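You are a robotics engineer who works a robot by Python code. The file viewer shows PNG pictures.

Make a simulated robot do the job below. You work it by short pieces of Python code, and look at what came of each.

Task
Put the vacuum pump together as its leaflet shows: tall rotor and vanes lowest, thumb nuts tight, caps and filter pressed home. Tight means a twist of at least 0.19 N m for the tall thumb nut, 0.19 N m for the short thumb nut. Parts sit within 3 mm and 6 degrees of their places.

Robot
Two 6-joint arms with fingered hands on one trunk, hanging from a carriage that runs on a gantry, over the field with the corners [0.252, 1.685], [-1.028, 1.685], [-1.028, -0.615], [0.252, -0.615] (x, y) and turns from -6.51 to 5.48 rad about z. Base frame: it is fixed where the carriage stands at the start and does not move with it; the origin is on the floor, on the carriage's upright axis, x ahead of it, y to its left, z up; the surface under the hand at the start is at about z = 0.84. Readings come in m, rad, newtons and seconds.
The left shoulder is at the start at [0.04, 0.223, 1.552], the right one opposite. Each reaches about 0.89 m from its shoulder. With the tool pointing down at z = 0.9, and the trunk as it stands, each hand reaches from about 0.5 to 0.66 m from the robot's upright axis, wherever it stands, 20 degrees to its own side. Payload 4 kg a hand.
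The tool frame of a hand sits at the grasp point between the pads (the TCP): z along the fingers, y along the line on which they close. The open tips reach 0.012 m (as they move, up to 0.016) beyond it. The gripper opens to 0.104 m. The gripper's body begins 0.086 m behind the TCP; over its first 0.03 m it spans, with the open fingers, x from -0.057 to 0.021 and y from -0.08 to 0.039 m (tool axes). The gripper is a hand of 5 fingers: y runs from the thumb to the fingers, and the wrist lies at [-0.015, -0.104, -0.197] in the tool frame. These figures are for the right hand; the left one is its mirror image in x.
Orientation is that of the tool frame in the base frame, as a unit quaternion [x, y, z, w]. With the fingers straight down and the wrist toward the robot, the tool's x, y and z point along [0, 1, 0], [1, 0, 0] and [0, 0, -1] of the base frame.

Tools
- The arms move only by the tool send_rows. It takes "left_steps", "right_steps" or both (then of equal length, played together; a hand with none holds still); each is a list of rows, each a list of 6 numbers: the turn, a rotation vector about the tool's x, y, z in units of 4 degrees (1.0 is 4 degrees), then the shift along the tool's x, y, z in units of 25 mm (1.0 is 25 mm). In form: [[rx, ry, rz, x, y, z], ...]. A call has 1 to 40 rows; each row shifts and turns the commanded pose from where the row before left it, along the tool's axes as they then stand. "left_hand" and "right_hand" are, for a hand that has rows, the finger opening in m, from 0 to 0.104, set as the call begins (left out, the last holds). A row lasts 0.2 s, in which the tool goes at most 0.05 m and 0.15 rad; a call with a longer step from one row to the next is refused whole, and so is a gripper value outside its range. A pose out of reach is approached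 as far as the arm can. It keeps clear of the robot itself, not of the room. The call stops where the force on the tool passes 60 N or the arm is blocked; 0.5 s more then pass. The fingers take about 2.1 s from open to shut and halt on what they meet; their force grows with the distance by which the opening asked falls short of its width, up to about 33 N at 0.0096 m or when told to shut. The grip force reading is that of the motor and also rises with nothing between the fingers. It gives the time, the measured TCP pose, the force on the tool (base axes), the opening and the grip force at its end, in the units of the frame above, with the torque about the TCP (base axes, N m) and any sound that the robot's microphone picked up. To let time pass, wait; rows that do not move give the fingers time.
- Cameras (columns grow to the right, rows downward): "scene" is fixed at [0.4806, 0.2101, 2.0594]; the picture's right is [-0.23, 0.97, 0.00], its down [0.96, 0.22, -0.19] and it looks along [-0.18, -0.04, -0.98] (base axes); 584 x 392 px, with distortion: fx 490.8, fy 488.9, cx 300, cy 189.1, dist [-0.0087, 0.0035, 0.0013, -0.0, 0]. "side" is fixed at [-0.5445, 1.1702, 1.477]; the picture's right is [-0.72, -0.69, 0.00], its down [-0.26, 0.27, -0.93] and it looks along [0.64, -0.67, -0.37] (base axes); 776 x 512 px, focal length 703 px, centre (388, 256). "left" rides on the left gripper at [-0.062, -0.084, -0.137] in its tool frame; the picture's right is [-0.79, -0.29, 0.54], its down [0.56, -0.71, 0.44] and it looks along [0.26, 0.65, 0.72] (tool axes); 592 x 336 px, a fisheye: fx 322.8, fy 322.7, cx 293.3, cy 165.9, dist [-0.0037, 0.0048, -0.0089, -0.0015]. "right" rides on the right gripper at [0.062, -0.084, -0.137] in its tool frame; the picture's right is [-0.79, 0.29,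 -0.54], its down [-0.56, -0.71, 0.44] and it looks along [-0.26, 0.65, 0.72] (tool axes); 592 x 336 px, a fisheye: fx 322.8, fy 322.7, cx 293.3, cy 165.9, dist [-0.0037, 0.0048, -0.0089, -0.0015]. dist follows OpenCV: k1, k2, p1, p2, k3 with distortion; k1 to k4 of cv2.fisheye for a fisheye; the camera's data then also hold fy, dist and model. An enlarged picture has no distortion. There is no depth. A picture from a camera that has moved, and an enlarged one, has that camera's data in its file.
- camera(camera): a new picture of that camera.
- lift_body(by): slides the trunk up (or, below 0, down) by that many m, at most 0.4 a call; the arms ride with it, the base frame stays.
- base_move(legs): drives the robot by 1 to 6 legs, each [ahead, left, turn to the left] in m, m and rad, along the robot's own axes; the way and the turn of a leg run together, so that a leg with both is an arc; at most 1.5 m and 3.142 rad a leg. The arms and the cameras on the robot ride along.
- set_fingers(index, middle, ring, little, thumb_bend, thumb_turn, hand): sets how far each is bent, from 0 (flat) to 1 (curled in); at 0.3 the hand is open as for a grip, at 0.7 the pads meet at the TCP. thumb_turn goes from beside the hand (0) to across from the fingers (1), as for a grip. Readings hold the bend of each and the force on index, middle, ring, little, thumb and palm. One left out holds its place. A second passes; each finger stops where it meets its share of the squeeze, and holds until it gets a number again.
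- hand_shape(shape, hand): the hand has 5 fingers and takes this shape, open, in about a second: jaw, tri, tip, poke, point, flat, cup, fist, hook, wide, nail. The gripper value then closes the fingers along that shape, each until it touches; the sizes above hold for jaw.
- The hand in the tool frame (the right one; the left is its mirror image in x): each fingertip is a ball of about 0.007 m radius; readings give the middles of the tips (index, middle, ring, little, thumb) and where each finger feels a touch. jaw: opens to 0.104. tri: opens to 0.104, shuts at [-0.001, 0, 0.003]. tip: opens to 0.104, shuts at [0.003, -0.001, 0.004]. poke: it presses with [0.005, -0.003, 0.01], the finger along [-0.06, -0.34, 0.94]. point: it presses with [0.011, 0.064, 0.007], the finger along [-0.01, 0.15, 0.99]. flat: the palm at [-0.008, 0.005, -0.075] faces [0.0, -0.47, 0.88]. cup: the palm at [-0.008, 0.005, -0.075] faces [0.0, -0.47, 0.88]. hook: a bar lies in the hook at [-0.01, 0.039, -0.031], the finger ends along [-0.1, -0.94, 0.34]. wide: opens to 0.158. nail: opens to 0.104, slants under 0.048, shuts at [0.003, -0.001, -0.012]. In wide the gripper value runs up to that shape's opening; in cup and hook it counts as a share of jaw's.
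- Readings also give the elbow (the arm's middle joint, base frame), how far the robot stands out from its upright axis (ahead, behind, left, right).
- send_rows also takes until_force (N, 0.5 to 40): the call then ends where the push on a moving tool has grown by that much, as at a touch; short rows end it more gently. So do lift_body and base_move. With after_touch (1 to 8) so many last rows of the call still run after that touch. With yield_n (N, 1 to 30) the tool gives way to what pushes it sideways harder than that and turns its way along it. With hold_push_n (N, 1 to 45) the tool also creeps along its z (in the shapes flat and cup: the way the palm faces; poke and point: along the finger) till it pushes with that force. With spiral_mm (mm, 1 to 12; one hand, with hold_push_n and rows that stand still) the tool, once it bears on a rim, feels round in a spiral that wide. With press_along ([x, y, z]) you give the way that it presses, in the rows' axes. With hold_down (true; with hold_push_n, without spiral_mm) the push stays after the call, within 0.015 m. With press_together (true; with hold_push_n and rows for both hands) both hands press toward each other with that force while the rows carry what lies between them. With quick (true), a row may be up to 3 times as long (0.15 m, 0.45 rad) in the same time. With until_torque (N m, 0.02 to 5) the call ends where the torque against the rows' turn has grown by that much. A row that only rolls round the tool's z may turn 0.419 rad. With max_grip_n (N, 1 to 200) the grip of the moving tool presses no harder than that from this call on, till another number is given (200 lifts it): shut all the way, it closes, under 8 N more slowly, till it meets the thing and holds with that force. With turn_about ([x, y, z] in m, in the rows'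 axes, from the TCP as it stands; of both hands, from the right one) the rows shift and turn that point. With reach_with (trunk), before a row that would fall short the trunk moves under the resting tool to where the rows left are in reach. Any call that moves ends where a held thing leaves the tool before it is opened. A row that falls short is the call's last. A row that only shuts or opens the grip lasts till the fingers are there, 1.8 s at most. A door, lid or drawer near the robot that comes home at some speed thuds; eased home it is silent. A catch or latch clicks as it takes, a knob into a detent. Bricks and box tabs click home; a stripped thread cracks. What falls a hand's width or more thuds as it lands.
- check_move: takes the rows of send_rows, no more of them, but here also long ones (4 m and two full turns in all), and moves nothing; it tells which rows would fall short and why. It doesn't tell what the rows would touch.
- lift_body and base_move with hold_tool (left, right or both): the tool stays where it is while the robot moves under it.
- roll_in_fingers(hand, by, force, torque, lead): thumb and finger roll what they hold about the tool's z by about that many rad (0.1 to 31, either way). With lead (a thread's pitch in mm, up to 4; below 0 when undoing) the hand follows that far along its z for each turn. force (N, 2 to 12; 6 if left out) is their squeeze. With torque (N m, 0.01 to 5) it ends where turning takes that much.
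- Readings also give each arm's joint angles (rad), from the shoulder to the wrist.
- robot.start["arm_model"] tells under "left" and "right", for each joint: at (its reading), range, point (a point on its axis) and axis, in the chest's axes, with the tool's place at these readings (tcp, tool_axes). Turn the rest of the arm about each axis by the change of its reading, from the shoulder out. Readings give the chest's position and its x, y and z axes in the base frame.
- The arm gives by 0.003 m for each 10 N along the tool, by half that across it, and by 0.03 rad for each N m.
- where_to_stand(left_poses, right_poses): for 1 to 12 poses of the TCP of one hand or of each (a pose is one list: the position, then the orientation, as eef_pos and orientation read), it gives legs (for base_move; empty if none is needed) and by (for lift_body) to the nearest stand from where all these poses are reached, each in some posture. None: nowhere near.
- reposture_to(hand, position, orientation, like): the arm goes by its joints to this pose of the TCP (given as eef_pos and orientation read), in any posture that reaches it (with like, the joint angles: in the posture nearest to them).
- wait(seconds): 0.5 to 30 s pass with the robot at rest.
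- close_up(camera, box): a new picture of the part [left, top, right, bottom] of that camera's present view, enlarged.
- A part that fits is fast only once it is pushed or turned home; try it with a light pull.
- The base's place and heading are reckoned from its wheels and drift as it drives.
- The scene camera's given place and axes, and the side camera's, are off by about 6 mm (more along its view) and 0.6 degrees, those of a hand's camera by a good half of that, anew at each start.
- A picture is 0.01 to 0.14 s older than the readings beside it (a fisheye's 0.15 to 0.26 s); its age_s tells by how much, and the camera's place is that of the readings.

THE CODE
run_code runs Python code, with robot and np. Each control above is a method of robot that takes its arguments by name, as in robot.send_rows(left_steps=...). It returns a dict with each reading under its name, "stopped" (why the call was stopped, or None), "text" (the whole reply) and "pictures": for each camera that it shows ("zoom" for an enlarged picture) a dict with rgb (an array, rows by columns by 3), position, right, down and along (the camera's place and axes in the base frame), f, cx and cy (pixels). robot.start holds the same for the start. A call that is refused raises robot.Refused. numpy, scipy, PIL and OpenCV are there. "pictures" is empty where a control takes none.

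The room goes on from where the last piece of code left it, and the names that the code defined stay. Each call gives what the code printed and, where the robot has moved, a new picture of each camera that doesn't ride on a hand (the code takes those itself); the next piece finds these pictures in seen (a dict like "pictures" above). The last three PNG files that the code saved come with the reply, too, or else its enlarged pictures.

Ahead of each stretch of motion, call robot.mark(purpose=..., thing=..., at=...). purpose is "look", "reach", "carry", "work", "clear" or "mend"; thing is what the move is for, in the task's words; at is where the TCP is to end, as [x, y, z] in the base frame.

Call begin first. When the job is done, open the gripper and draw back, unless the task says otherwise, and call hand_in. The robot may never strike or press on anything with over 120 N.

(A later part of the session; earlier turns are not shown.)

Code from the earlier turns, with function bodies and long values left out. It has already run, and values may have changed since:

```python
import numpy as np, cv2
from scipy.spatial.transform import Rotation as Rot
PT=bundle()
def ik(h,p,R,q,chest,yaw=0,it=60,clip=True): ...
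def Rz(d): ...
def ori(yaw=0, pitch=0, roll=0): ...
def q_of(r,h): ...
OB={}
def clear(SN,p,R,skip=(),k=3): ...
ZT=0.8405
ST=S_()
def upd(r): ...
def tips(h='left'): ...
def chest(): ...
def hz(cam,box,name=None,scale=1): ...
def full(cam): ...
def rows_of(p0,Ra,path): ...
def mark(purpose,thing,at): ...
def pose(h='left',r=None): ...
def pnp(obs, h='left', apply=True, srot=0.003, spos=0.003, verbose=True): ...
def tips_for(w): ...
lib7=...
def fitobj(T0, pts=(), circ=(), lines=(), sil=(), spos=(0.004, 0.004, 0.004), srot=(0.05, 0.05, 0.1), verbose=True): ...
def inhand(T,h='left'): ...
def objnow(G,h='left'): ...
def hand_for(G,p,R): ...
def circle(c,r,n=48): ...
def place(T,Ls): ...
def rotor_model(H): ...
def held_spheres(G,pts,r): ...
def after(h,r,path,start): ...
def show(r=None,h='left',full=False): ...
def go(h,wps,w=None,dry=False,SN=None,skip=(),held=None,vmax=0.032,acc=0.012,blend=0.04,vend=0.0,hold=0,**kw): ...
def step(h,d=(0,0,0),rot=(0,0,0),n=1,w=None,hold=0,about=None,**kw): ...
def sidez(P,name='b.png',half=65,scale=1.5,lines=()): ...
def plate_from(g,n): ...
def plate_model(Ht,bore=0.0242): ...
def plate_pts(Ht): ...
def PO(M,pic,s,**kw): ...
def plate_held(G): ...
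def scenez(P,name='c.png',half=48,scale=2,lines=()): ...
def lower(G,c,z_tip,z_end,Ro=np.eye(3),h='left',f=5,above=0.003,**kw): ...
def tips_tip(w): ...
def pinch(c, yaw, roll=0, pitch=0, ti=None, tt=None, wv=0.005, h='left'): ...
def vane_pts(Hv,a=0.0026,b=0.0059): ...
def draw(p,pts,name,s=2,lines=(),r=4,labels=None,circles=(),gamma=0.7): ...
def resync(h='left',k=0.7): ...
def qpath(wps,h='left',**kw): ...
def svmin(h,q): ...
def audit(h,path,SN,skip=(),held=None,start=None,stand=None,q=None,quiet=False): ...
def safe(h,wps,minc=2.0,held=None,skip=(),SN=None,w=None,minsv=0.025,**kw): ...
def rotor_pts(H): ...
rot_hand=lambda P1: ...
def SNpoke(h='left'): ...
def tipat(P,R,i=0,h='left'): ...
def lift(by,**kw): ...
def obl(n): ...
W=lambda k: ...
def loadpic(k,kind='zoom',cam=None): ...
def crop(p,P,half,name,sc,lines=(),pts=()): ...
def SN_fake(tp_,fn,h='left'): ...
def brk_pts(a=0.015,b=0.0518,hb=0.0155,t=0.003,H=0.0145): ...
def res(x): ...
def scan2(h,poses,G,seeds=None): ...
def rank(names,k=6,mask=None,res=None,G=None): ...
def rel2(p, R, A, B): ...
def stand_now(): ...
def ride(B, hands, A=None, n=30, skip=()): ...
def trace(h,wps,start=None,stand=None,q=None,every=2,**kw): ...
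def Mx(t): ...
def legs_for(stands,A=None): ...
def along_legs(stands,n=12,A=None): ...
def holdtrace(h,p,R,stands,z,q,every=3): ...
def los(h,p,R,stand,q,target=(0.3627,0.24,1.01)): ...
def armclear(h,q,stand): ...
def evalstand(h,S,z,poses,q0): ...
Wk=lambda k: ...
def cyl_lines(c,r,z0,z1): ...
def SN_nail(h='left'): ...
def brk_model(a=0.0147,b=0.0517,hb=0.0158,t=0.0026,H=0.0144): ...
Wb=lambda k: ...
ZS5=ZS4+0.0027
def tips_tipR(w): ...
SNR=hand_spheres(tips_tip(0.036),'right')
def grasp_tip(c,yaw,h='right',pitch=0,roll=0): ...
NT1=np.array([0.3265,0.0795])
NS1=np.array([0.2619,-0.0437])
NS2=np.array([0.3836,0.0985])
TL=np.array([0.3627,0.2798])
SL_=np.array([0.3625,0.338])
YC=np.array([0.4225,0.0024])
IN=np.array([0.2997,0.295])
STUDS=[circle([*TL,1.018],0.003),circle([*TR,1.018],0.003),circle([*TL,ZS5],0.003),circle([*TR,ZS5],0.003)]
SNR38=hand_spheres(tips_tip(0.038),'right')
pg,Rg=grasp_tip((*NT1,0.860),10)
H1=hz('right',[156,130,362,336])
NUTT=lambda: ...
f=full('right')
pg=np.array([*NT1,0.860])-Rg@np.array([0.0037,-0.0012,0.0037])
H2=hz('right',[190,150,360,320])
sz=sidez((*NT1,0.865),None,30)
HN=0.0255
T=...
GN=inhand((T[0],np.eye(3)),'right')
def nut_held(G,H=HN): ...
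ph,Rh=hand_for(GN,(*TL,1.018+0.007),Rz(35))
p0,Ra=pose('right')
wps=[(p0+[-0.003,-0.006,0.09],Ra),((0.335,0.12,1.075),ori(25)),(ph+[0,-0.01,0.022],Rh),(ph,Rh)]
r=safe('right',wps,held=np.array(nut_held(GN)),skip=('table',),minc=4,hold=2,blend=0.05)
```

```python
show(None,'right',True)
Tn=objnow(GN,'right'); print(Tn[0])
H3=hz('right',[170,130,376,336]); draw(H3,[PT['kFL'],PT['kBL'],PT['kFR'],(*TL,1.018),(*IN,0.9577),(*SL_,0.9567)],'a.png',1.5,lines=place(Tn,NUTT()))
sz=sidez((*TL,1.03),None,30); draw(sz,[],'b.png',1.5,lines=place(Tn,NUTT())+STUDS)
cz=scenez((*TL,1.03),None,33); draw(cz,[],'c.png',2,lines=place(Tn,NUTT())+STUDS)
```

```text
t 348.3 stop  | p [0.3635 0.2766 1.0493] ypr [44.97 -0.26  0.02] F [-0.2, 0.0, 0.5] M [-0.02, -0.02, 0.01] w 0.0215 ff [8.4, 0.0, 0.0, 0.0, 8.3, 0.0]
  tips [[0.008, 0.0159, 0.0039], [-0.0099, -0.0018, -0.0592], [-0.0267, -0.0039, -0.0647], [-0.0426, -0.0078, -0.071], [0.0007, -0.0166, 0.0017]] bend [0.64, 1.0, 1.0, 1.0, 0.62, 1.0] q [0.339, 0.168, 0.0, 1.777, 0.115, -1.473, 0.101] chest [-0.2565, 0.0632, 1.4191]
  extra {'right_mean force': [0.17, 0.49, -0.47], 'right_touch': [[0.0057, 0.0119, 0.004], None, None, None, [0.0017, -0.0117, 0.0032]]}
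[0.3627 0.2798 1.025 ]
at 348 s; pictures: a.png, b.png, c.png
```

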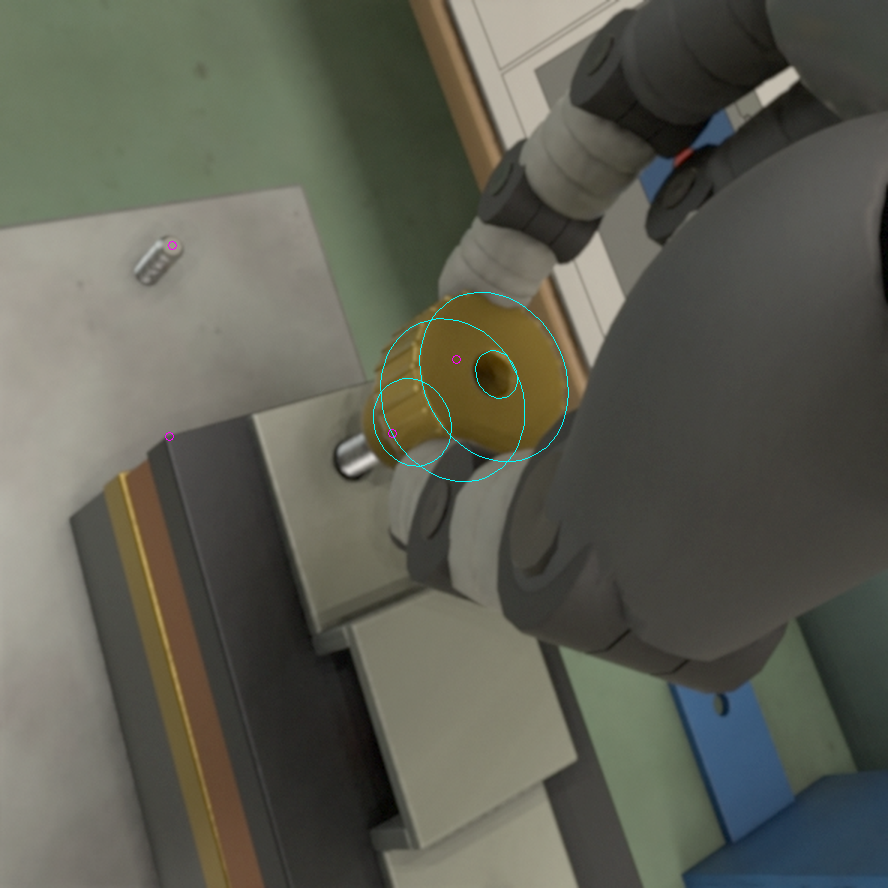

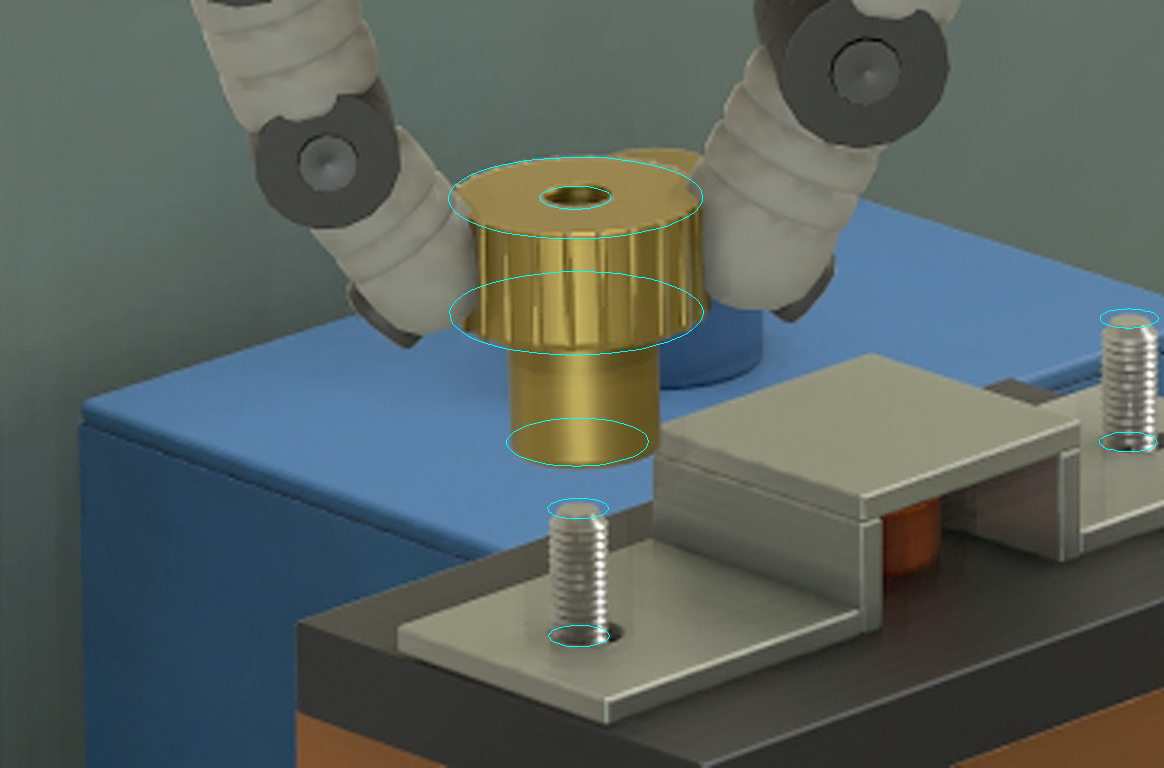

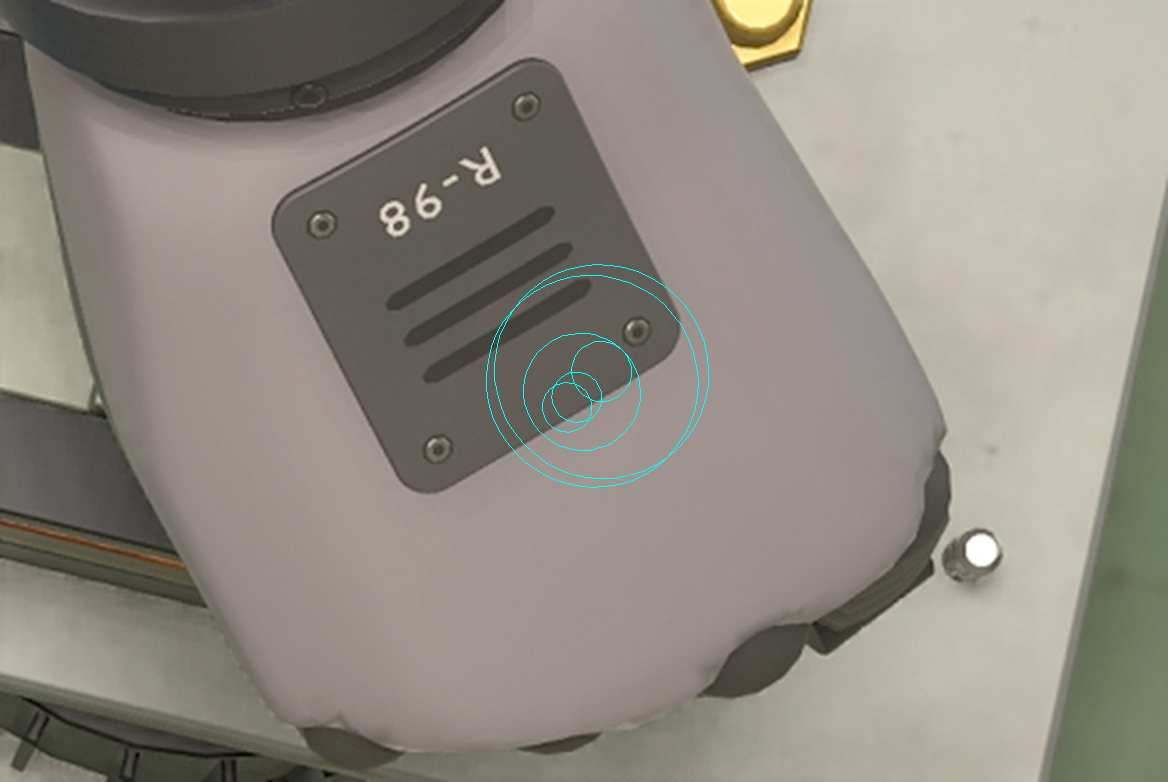

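```python
H4=hz('right',[225,190,305,270]); draw(H4,[],'a.png',2)
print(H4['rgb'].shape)
import inspect
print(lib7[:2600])
```

```text
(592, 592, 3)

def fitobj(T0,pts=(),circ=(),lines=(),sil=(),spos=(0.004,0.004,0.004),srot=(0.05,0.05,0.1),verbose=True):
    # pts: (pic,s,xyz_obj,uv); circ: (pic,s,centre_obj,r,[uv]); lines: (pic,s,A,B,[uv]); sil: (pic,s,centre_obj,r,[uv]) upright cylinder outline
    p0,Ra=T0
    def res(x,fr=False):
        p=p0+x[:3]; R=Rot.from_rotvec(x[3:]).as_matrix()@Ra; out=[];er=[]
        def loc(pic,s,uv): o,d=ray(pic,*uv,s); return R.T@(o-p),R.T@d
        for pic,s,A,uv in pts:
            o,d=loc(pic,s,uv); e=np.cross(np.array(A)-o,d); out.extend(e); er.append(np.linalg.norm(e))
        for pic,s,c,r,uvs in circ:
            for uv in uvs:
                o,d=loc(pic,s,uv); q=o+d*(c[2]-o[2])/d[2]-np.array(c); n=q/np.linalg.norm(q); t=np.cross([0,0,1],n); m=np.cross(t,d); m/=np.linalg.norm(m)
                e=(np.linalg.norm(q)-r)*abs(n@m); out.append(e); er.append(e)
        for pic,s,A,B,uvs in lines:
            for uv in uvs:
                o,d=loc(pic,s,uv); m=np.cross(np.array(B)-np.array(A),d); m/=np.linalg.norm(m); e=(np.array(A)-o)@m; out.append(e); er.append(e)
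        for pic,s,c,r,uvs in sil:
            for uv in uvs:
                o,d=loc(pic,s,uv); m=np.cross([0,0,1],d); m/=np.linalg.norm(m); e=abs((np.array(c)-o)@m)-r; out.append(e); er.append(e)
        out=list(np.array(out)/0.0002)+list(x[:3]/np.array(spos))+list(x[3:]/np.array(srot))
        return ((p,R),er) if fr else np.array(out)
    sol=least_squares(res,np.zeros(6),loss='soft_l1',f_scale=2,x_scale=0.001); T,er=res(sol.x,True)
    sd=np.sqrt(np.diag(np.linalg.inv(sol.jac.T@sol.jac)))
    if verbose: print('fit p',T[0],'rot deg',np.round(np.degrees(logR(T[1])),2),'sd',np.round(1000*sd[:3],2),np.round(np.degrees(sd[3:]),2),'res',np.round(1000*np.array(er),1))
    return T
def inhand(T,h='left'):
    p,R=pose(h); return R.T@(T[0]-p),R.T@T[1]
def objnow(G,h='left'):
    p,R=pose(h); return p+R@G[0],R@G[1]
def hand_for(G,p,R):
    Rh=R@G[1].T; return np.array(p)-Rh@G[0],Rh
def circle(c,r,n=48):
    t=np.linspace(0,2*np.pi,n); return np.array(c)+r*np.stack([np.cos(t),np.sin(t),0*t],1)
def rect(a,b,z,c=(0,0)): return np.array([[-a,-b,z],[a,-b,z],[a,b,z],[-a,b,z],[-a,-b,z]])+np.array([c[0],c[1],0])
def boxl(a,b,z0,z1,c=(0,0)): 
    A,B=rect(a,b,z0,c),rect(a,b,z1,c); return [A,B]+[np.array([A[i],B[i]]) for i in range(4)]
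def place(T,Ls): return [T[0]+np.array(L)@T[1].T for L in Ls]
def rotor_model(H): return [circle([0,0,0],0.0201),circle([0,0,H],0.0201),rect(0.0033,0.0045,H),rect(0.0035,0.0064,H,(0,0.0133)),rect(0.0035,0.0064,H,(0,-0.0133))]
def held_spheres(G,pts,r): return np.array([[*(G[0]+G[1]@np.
at 348 s; pictures: a.png
```

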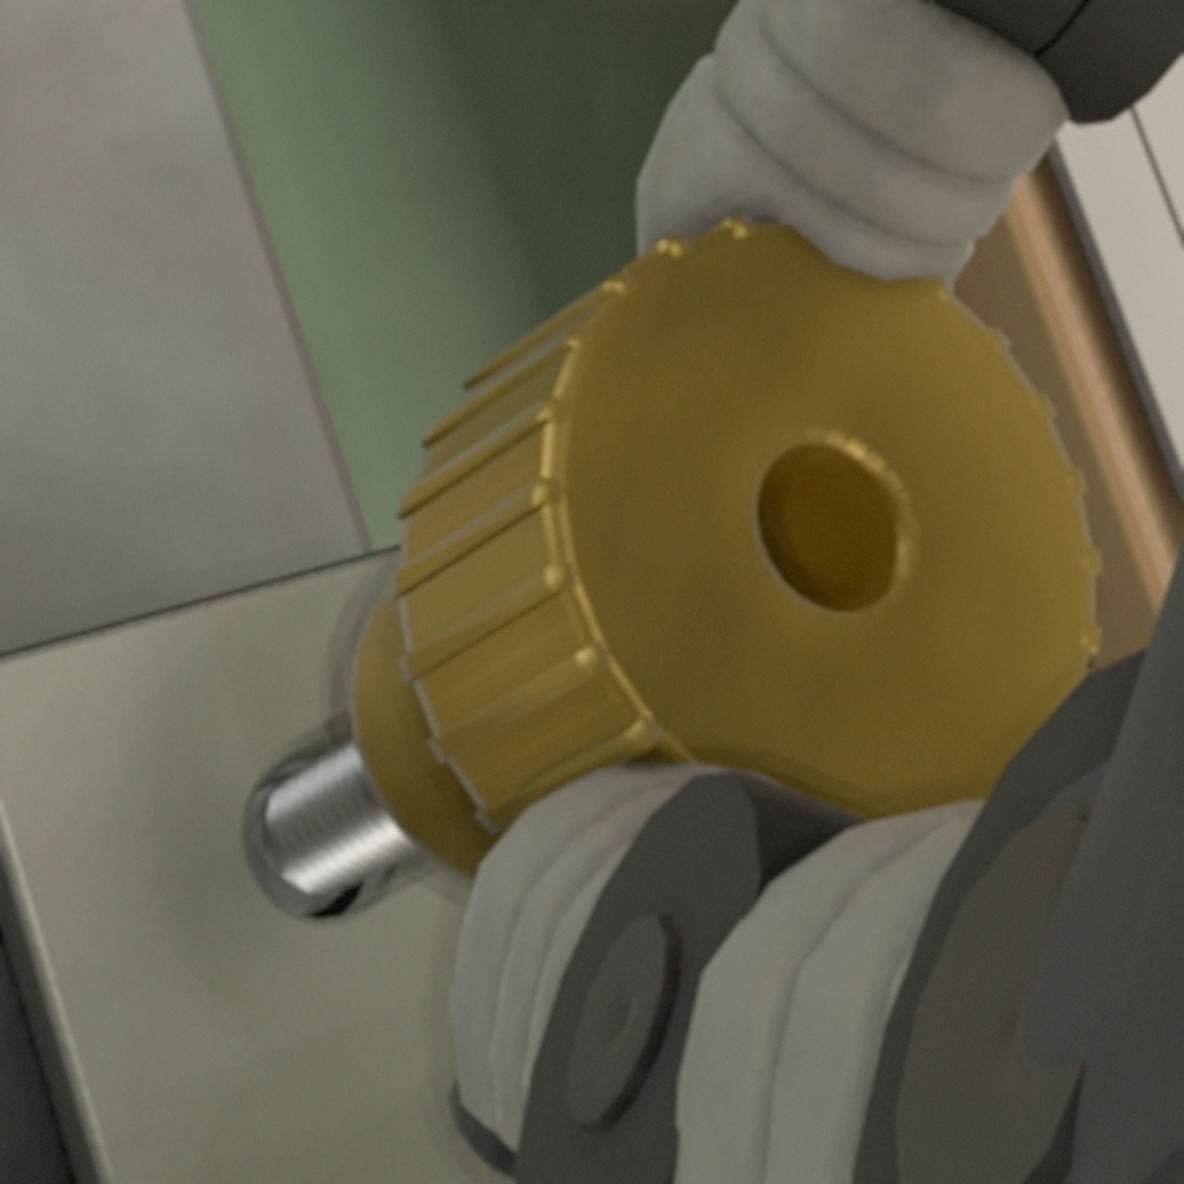

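```python
pnp([(H3,1.5,{'kFL':(168,438),(*SL_,0.9567):(172.5,245.5),'cLB':(302,186.5),(*TL,ZS5):(353,459)}),(H4,2,{})],h='right',spos=0.0015,srot=0.003)
RS=0.00745
def NUTT(): return [circle([0,0,HN],0.0125),circle([0,0,0.0135],0.0125),circle([0,0,0],RS),circle([0,0,HN],0.0035)]
Tn=fitobj(objnow(GN,'right'),pts=[(H4,2,(0,0,HN),(836,520)),(sz,1.5,(0,0,HN),(577,197))],
  circ=[(H4,2,(0,0,0),RS,[(356,680),(361,750),(420,846),(465,875),(374,617)]),(sz,1.5,(0,0,0),RS,[(585,468),(540,463),(630,462)])],
  sil=[(sz,1.5,(0,0,0),RS,[(510,360),(511,440),(659,360),(661,440)])],spos=(0.003,0.003,0.003),srot=(0.08,0.08,0.001))
print('axis',Tn[1][:,2],'tilt',np.degrees(np.arccos(Tn[1][2,2])),'bottom-stud mm',1000*(Tn[0]-[*TL,1.018]))
draw(H4,[],'a.png',2,lines=place(Tn,NUTT())+STUDS); draw(sz,[],'b.png',1.5,lines=place(Tn,NUTT())+STUDS)
```

```text
pnp shift mm [ 0.6   0.5  -0.14] deg [-0.03  0.15  0.38] vs reading [ 0.1  0.6 -0.7] [ 0.14 -0.04  0.41] [('kFL', 0.17), ((np.float64(0.3625), np.float64(0.338), 0.9567), 0.42), ('cLB', 0.67), ((np.float64(0.3627), np.float64(0.2798), 1.0045), 0.52)]
fit p [0.3612 0.2799 1.0254] rot deg [-0.37  2.14 35.37] sd [0.14 0.15 0.13] [0.53 0.61 0.06] res [ 0.4  0.1 -0.   0.   0.  -0.  -0.   0.1 -0.   0.1 -0.2  0.   0.  -0.1]
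axis [0.033  0.0171 0.9993] tilt 2.132563018286605 bottom-stud mm [-1.476   0.1449  7.3924]
at 348 s; pictures: a.png, b.png
```

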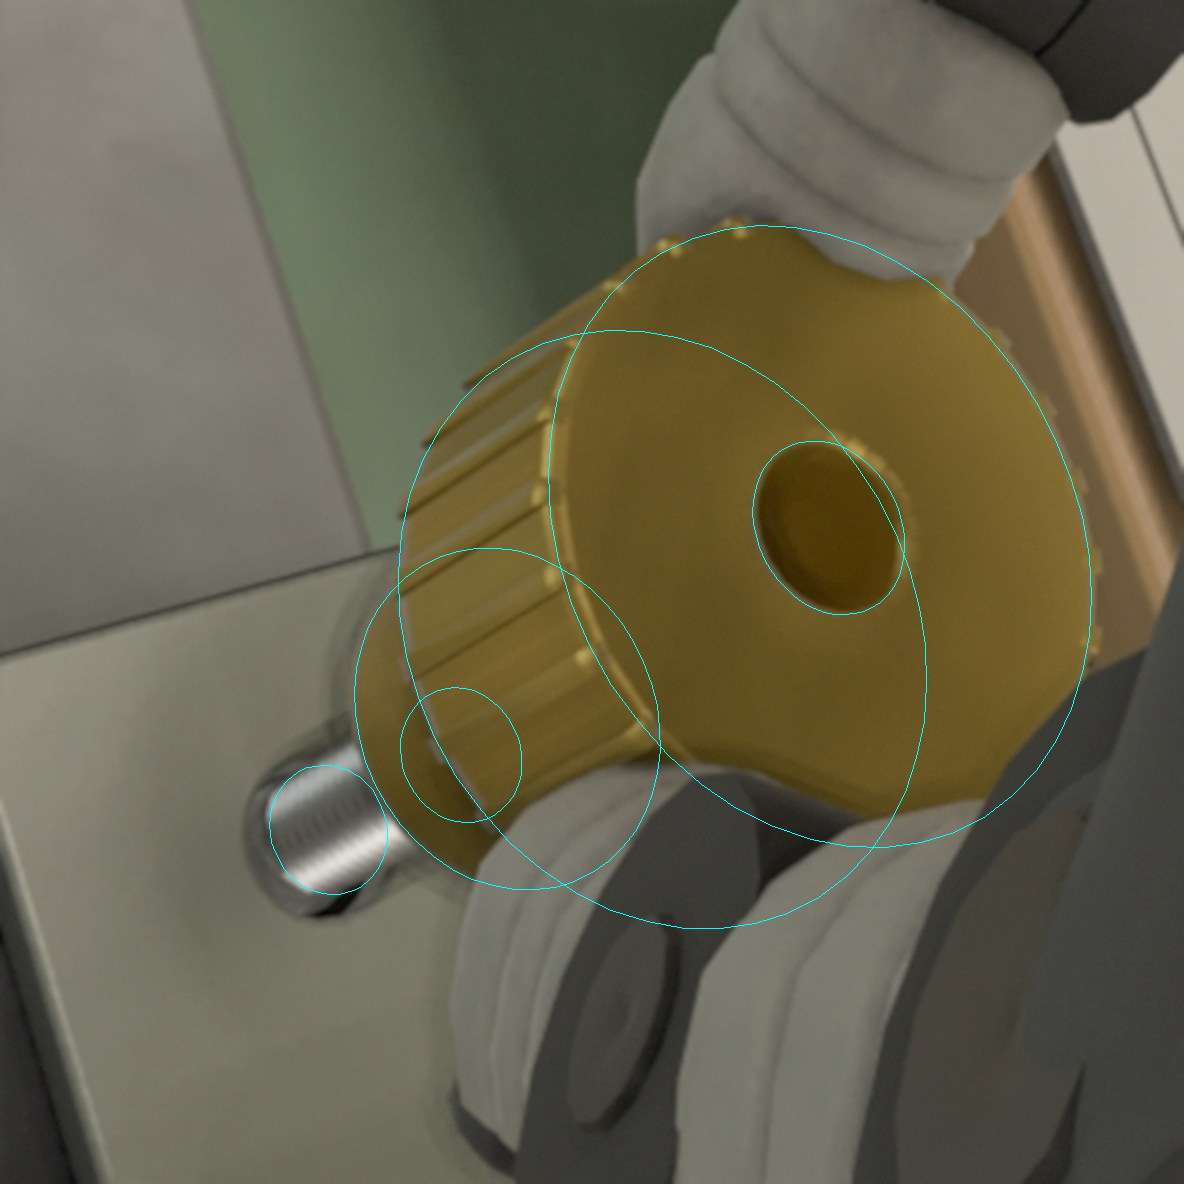

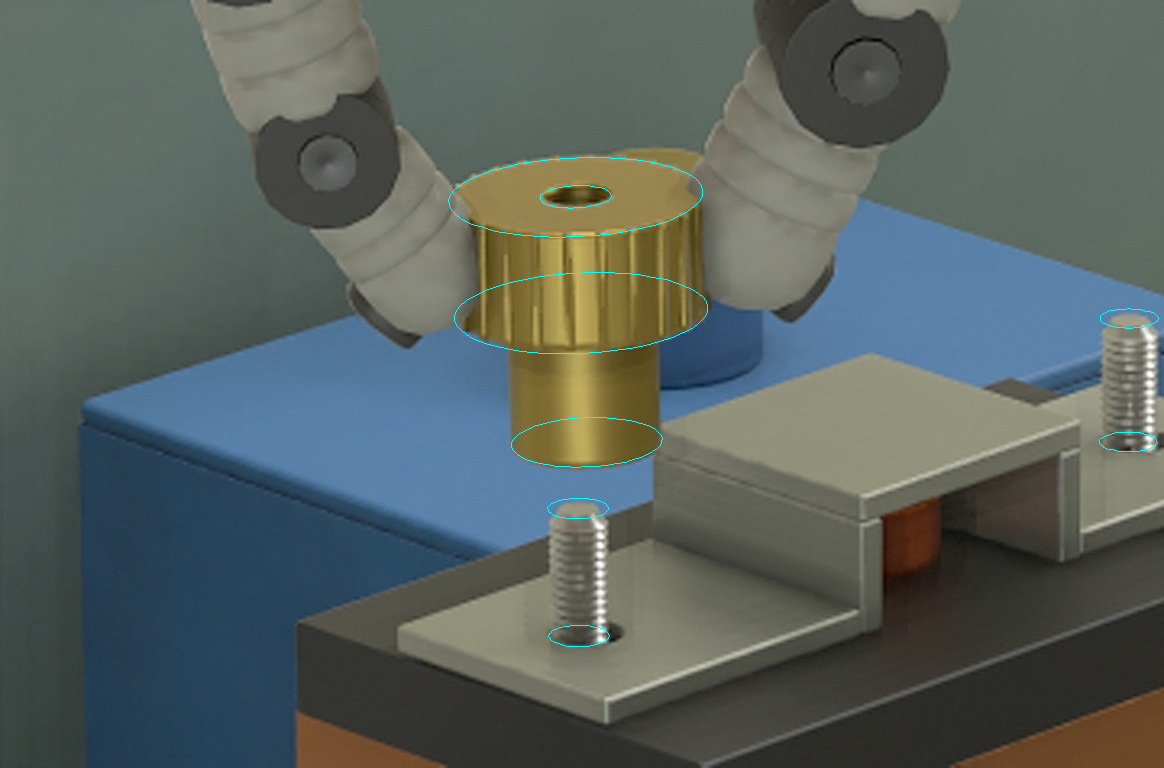

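```python
GN=inhand(Tn,'right')
def upright(Tn,k=1.0):
    a=Tn[1][:,2]; v=np.cross(a,[0,0,1]); return Rot.from_rotvec(k*v/max(np.linalg.norm(v),1e-9)*np.arccos(min(a[2],1))).as_matrix()@Tn[1]
Ru=upright(Tn,0.8); tg=np.array([*TL,1.018])+[-0.0002,0.0002,0]
path=[hand_for(GN,tg+[0,0,dz],Ru) for dz in (0.005,0.003,0.0015,0.0005,-0.0005,-0.0015,-0.0025,-0.0035,-0.0045,-0.0055,-0.0065)]
mark('carry','tall thumb nut',path[4][0])
st=pose('right'); r=upd(robot.send_rows(right_steps=rows_of(*st,path),until_force=2.5)); after('right',r,path,st); show(r,'right',True)
Tn=objnow(GN,'right'); print(Tn[0])
sz=sidez((*TL,1.025),None,30); draw(sz,[],'b.png',1.5,lines=place(Tn,NUTT())+STUDS)
H4=hz('right',[215,180,315,280]); draw(H4,[],'a.png',1.5,lines=place(Tn,NUTT())+STUDS)
```

```text
t 350.8 stop  | p [0.364  0.277  1.0368] ypr [44.98  1.52 -0.36] F [0.4, 0.6, -0.9] M [0.0, 0.02, -0.03] w 0.0204 ff [8.2, 0.0, 0.0, 0.0, 8.4, 0.0]
  extra {'right_touch': [[0.0044, 0.0121, 0.0041], None, None, None, [0.0011, -0.0121, 0.0027]]}
  cur [0.3642 0.277  1.0348] reading-cur mm [-0.2  0.   2. ] deg [ 0.07  0.04 -0.41]
t 350.8 stop  | p [0.364  0.277  1.0368] ypr [44.98  1.52 -0.36] F [0.4, 0.6, -0.9] M [0.0, 0.02, -0.03] w 0.0204 ff [8.2, 0.0, 0.0, 0.0, 8.4, 0.0]
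  tips [[0.008, 0.0159, 0.0039], [-0.0099, -0.0018, -0.0592], [-0.0267, -0.0039, -0.0647], [-0.0426, -0.0078, -0.071], [-0.0007, -0.0174, 0.0026]] bend [0.64, 1.0, 1.0, 1.0, 0.63, 1.0] q [0.305, 0.164, 0.0, 1.768, 0.101, -1.407, 0.098] chest [-0.2565, 0.0633, 1.4191]
  extra {'right_touch': [[0.0044, 0.0121, 0.0041], None, None, None, [0.0011, -0.0121, 0.0027]]}
[0.3625 0.28   1.0115]
at 351 s; pictures: scene, side, b.png, a.png
```

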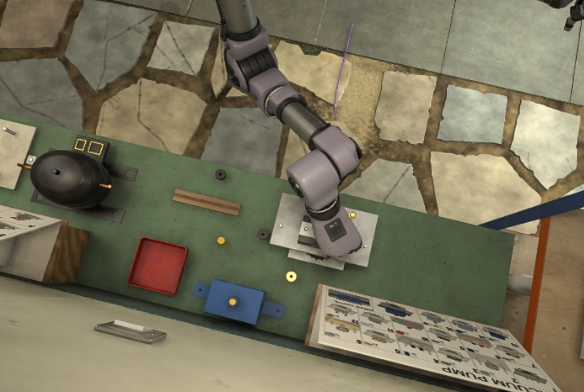

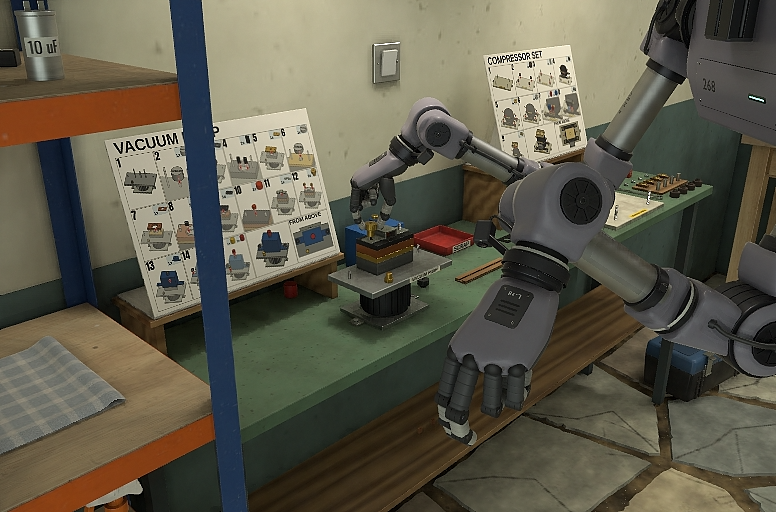

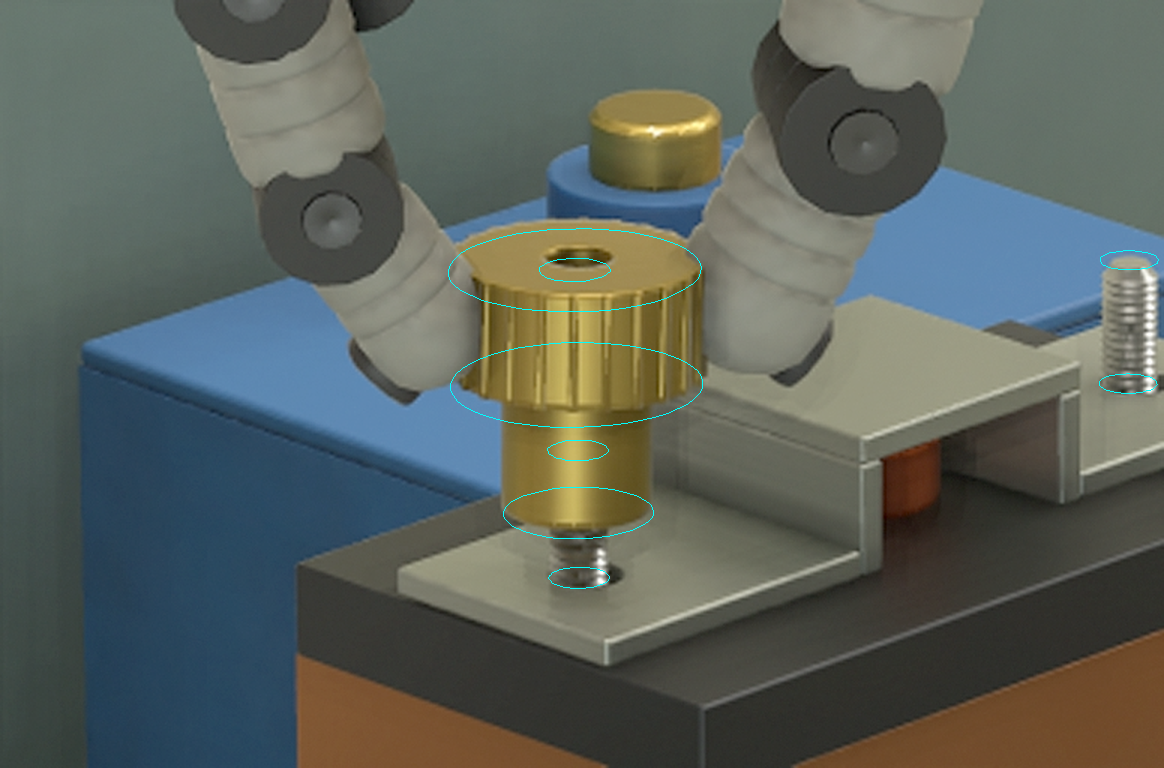

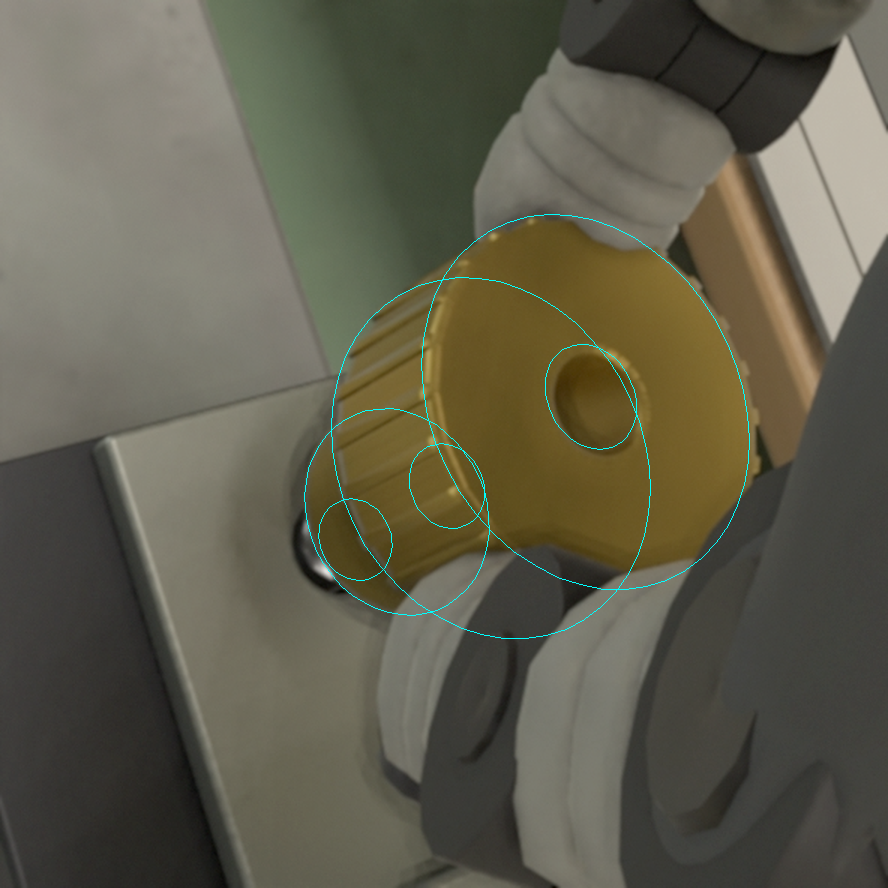

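```python
r=step('right',(0,0,-0.010),n=10,until_force=2.5); show(r,'right',True)
Tn=objnow(GN,'right'); print(Tn[0])
sz=sidez((*TL,1.02),None,30); draw(sz,[],'b.png',1.5,lines=place((np.array([*TL,ZS5]),np.eye(3)),NUTT()))
```

```text
t 352.1 stop stopped in row 4 (right hand): the force on the tool changed by as much as was asked; the commanded pose now lies on the row's line, as far along as t | p [0.3626 0.2772 1.0339] ypr [44.97  1.22 -0.24] F [0.2, 2.5, -2.4] M [0.03, 0.04, -0.03] w 0.0203 ff [9.9, 0.0, 0.0, 0.0, 8.0, 0.0]
  extra {'right_touch': [[0.0053, 0.0119, 0.0037], None, None, None, [0.0017, -0.0113, 0.0035]]}
  cur [0.3642 0.277  1.0339] reading-cur mm [-1.6  0.2  0. ] deg [-0.06  0.34 -0.4 ]
t 352.1 stop stopped in row 4 (right hand): the force on the tool changed by as much as was asked; the commanded pose now lies on the row's line, as far along as t | p [0.3626 0.2772 1.0339] ypr [44.97  1.22 -0.24] F [0.2, 2.5, -2.4] M [0.03, 0.04, -0.03] w 0.0203 ff [9.9, 0.0, 0.0, 0.0, 8.0, 0.0]
  tips [[0.008, 0.0159, 0.0039], [-0.0099, -0.0018, -0.0592], [-0.0267, -0.0039, -0.0647], [-0.0426, -0.0078, -0.071], [0.0003, -0.0164, 0.0034]] bend [0.64, 1.0, 1.0, 1.0, 0.63, 1.0] q [0.302, 0.162, 0.0, 1.765, 0.101, -1.4, 0.098] chest [-0.2566, 0.0636, 1.4191]
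  extra {'right_touch': [[0.0053, 0.0119, 0.0037], None, None, None, [0.0017, -0.0113, 0.0035]]}
[0.3625 0.28   1.0106]
at 352 s; pictures: scene, side, b.png
```

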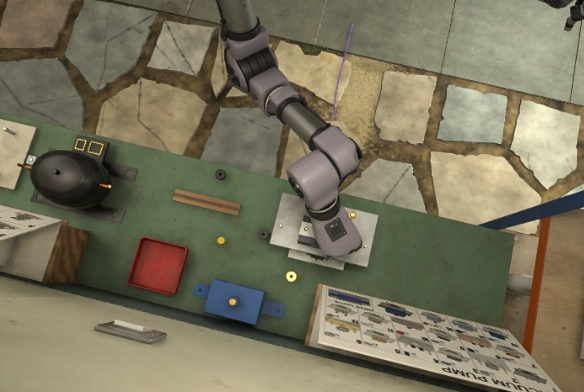

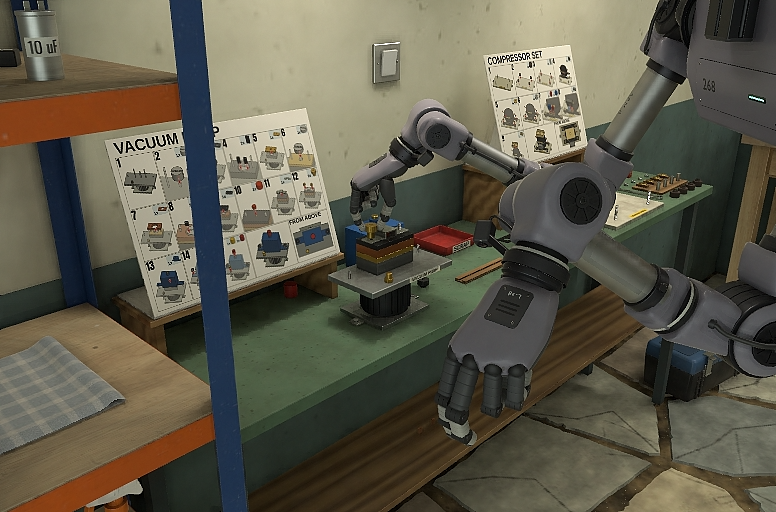

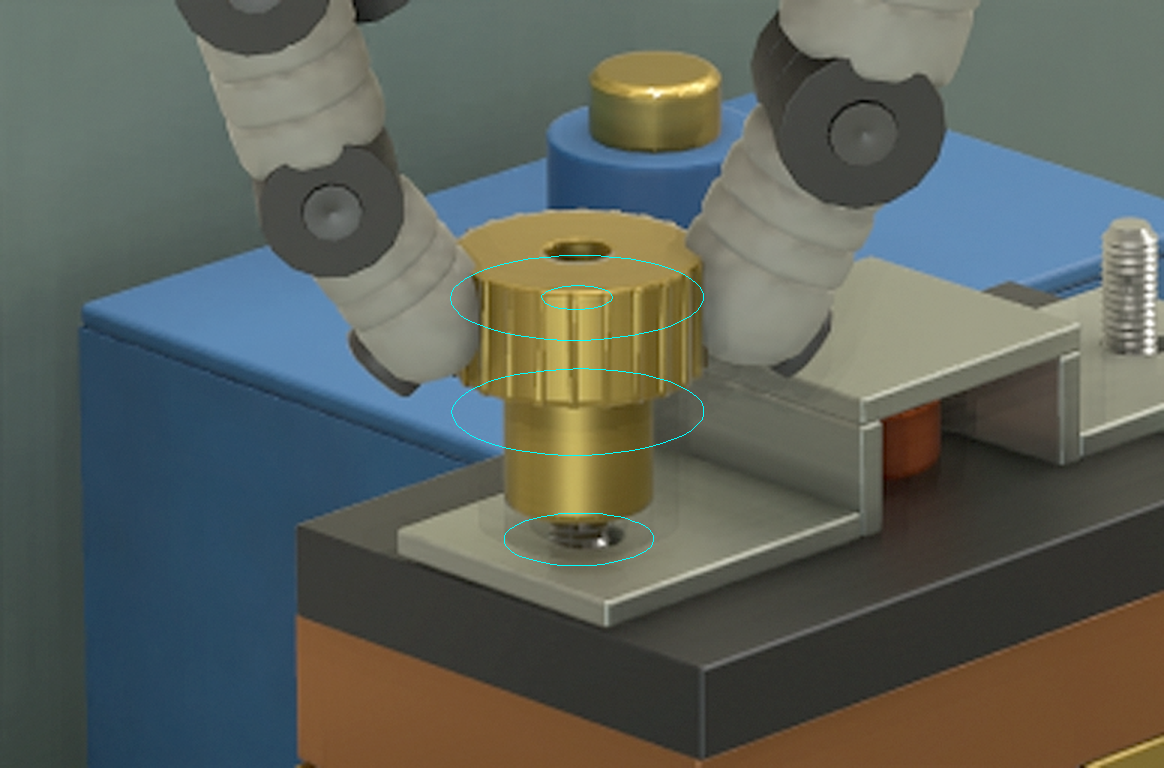

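```python
p0,Ra=pose('right'); q=q_of(ST.last,'right')
for dy in range(0,-70,-10):
    Q=Rz(dy); p=np.r_[TL,0]+Q@(p0-np.r_[TL,0])-[0,0,0.004]; q,e,m,pt=ik('right',p,Q@Ra,q,*chest())
    print(45+dy,np.round(q,2),'e %.4f m %.2f(%d) sv %.3f'%(e,m.min(),m.argmin(),svmin('right',q)),clear(SNR,p,Q@Ra,skip=('studL',),k=2))
print(r['text'])
```

```text
45 [ 0.3   0.17  1.76  0.11 -1.38  0.09] e 0.0000 m 0.34(1) sv 0.132 [(3.0, 'brkhat', 'tT'), (14.4, 'brk', 'tT')]
35 [ 0.3   0.11  1.74 -0.06 -1.39  0.24] e 0.0000 m 0.28(1) sv 0.135 [(5.2, 'brkhat', 'tT'), (14.9, 'brk', 'tT')]
25 [ 0.31  0.05  1.71 -0.22 -1.4   0.38] e 0.0000 m 0.22(1) sv 0.138 [(8.4, 'brkhat', 'tT'), (15.7, 'brk', 'tT')]
15 [ 0.33 -0.    1.66 -0.37 -1.42  0.54] e 0.0000 m 0.17(1) sv 0.140 [(12.2, 'brkhat', 'tT'), (16.3, 'brk', 'iT')]
5 [ 0.36 -0.04  1.6  -0.49 -1.46  0.7 ] e 0.0000 m 0.13(1) sv 0.142 [(16.1, 'brkhat', 'tT'), (16.8, 'brk', 'iT')]
-5 [ 0.4  -0.07  1.53 -0.6  -1.51  0.86] e 0.0000 m 0.10(1) sv 0.145 [(16.9, 'stack', 'tT'), (17.1, 'brk', 'iT')]
-15 [ 0.44 -0.09  1.46 -0.69 -1.57  1.03] e 0.0000 m 0.08(1) sv 0.144 [(16.9, 'stack', 'tT'), (17.1, 'brk', 'iT')]
t: 352.1
left_eef_pos: [-0.2051, 0.6899, 1.0764]
left_orientation: [-0.028, 1.0, -0.002, 0.001]
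left_wrist_force: [0.8, -0.5, 0.1]
left_moment: [-0.02, 0.03, 0.01]
left_width: 0.0459
left_finger_force: 0.1
left_shape: tri
left_bend: [0.52, 0.53, 0.95, 0.96, 0.52, 1.0]
left_finger forces: [0.0, 0.0, 0.1, 0.0, 0.0, 0.1]
left_fingertips: [[-0.0075, 0.0298, 0.0035], [0.0107, 0.0302, 0.0044], [0.0263, -0.0079, -0.0552], [0.0421, -0.0085, -0.0622], [-0.0003, -0.0311, 0.0026]]
left_joint angles: [0.29, 0.099, 0.0, 1.89, -0.332, -1.688, 0.639]
left_elbow: [-0.3444, 0.3566, 1.0974]
right_eef_pos: [0.3626, 0.2772, 1.0332]
right_orientation: [0.383, 0.924, 0.009, 0.006]
right_wrist_force: [0.2, 2.5, -2.4]
right_moment: [0.03, 0.04, -0.03]
right_width: 0.0203
right_finger_force: 10.0
right_shape: tip
right_bend: [0.64, 1.0, 1.0, 1.0, 0.63, 1.0]
right_finger forces: [9.9, 0.0, 0.0, 0.0, 8.0, 0.0]
right_fingertips: [[0.008, 0.0159, 0.0039], [-0.0099, -0.0018, -0.0592], [-0.0267, -0.0039, -0.0647], [-0.0426, -0.0078, -0.071], [0.0003, -0.0164, 0.0034]]
right_touch: [[0.0053, 0.0119, 0.0037], -, -, -, [0.0017, -0.0113, 0.0035]]
right_joint angles: [0.302, 0.162, 0.0, 1.765, 0.101, -1.4, 0.098]
right_elbow: [0.065, 0.0115, 1.1034]
right joints allow a turn about the tool's z of: [1.92, -1.745]
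trunk travel left (down, up): [-0.592, 0.208]
robot x, y, heading: [-0.26, 0.0624, 0.863]
stands out: [0.609, 0.094, 0.43, 0.394]
chest position: [-0.2566, 0.0636, 1.4191]
chest axes: [[0.6509, 0.7592, 0.0001], [-0.7592, 0.6509, 0.0003], [0.0001, -0.0003, 1.0]]
stopped in row 4 (right hand): the force on the tool changed by as much as was asked; the commanded pose now lies on the row's line, as far along as the tool got
at 352 s; pictures: none, as the robot has not moved
```

```python
mark('work','tall thumb nut',pose('right')[0]-[0,0,0.004])
r=step('right',(0,0,0),(0,0,-25),n=4,about=(*TL,1.03),hold=2,max_grip_n=200,until_torque=0.2); show(r,'right',True)
sz=sidez((*TL,1.02),None,30); draw(sz,[],'b.png',1.5,lines=place((np.array([*TL,ZS5]),np.eye(3)),NUTT()))
```

```text
t 353.6 stop  | p [0.3602 0.2778 1.0342] ypr [19.95  1.6  -0.28] F [-4.4, 3.2, -1.2] M [0.0, -0.02, 0.05] w 0.0165 ff [28.7, 0.0, 0.0, 0.0, 29.4, 0.0]
  extra {'right_mean force': [-3.78, 2.57, -1.77], 'right_touch': [[0.0052, 0.0115, 0.0031], None, None, None, [-0.0013, -0.0098, 0.0024]]}
  cur [0.3629 0.2766 1.0339] reading-cur mm [-2.7  1.2  0.3] deg [ 0.18 -0.04 -0.43]
t 353.6 stop  | p [0.3602 0.2778 1.0342] ypr [19.95  1.6  -0.28] F [-4.4, 3.2, -1.2] M [0.0, -0.02, 0.05] w 0.0165 ff [28.7, 0.0, 0.0, 0.0, 29.4, 0.0]
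  tips [[0.0071, 0.0155, 0.003], [-0.0099, -0.0018, -0.0592], [-0.0269, -0.0044, -0.0663], [-0.0426, -0.0078, -0.071], [-0.0032, -0.0139, 0.0021]] bend [0.64, 1.0, 1.0, 1.0, 0.64, 1.0] q [0.33, 0.016, 0.0, 1.691, -0.305, -1.422, 0.464] chest [-0.257, 0.0636, 1.4191]
  extra {'right_mean force': [-3.78, 2.57, -1.77], 'right_touch': [[0.0052, 0.0115, 0.0031], None, None, None, [-0.0013, -0.0098, 0.0024]]}
at 354 s; pictures: scene, side, b.png
```

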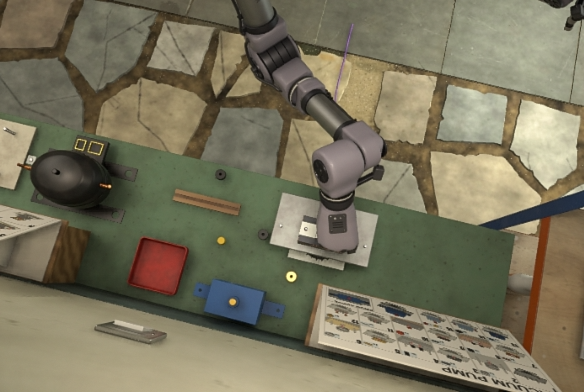

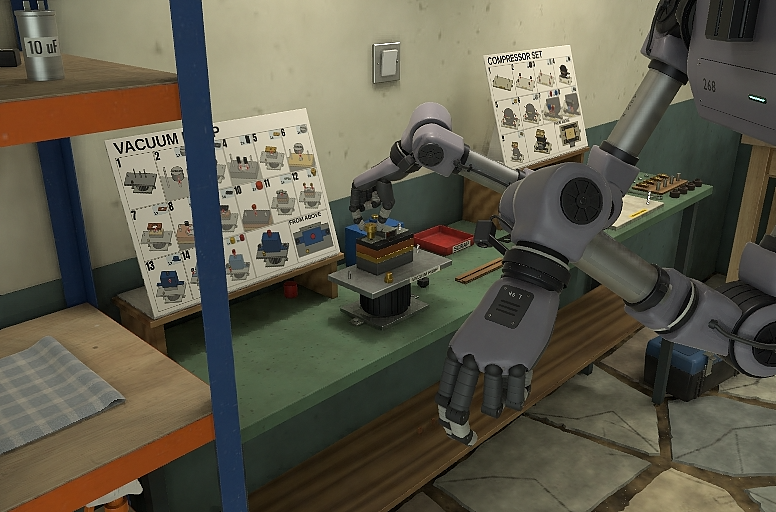

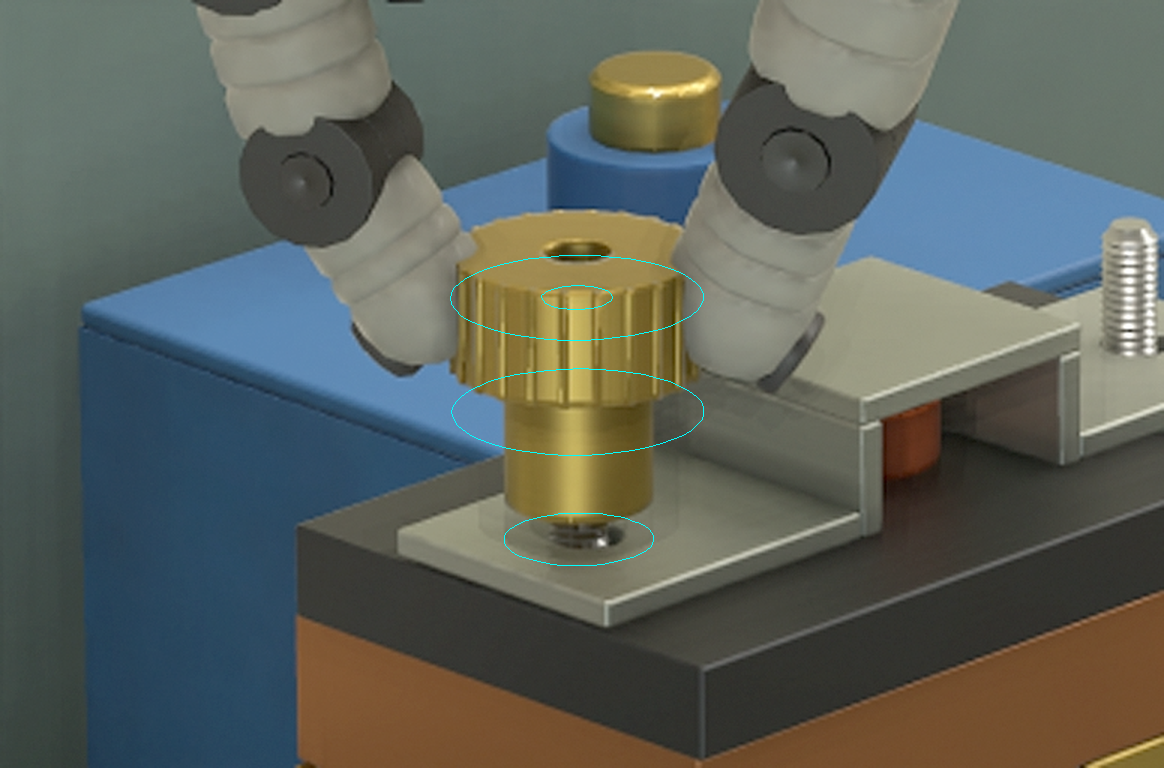

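```python
r=upd(robot.roll_in_fingers(hand='right',by=31,lead=1.0,torque=0.28,force=7)); ST.cur.pop('right',None); show(r,'right',True)
print([l for l in r['text'].split('\n') if not l.startswith('left')])
sz=sidez((*TL,1.02),None,30); draw(sz,[],'b.png',1.5,lines=place((np.array([*TL,ZS5]),np.eye(3)),NUTT()))
```

```text
t 417.8 stop  | p [0.3608 0.2787 1.0312] ypr [-50.76   1.42   1.93] F [-0.6, 0.2, -0.1] M [0.01, 0.01, -0.01] w 0.0244 ff [0.0, 0.1, 0.1, 0.1, 0.1, 0.1]
  tips [[0.0066, 0.0184, 0.0036], [-0.0099, -0.0018, -0.0592], [-0.0274, -0.0041, -0.0656], [-0.0426, -0.0078, -0.071], [0.0002, -0.0203, 0.0025]] bend [0.61, 1.0, 1.0, 1.0, 0.61, 1.0] q [0.611, -0.11, 0.0, 1.148, -0.777, -1.833, 1.648] chest [-0.2565, 0.0633, 1.4191]
  extra {'right_mean force': [-0.77, -0.27, -0.01], 'fingers rolled': 10.647, 'strokes': 8}
['t: 417.8', 'right_eef_pos: [0.3608, 0.2787, 1.0305]', 'right_orientation: [0.942, 0.336, 0.02, 0.006]', 'right_wrist_force: [-0.6, 0.2, -0.1]', 'right_mean force: [-0.77, -0.27, -0.01]', 'right_moment: [0.01, 0.01, -0.01]', 'right_width: 0.0244', 'right_finger_force: 0.0', 'right_shape: tip', 'right_bend: [0.61, 1.0, 1.0, 1.0, 0.61, 1.0]', 'right_finger forces: [0.0, 0.1, 0.1, 0.1, 0.1, 0.1]', 'right_fingertips: [[0.0066, 0.0184, 0.0036], [-0.0099, -0.0018, -0.0592], [-0.0274, -0.0041, -0.0656], [-0.0426, -0.0078, -0.071], [0.0002, -0.0203, 0.0025]]', 'right_joint angles: [0.611, -0.11, 0.0, 1.148, -0.777, -1.833, 1.648]', 'right_elbow: [0.0517, 0.1425, 1.1568]', 'trunk travel left (down, up): [-0.592, 0.208]', 'robot x, y, heading: [-0.26, 0.0624, 0.863]', 'stands out: [0.659, 0.094, 0.43, 0.374]', 'chest position: [-0.2565, 0.0633, 1.4191]', 'chest axes: [[0.6509, 0.7591, 0.0], [-0.7591, 0.6509, 0.0], [0.0, 0.0, 1.0]]', 'fingers rolled: 10.647',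 'strokes: 8']
at 418 s; pictures: scene, side, b.png
```

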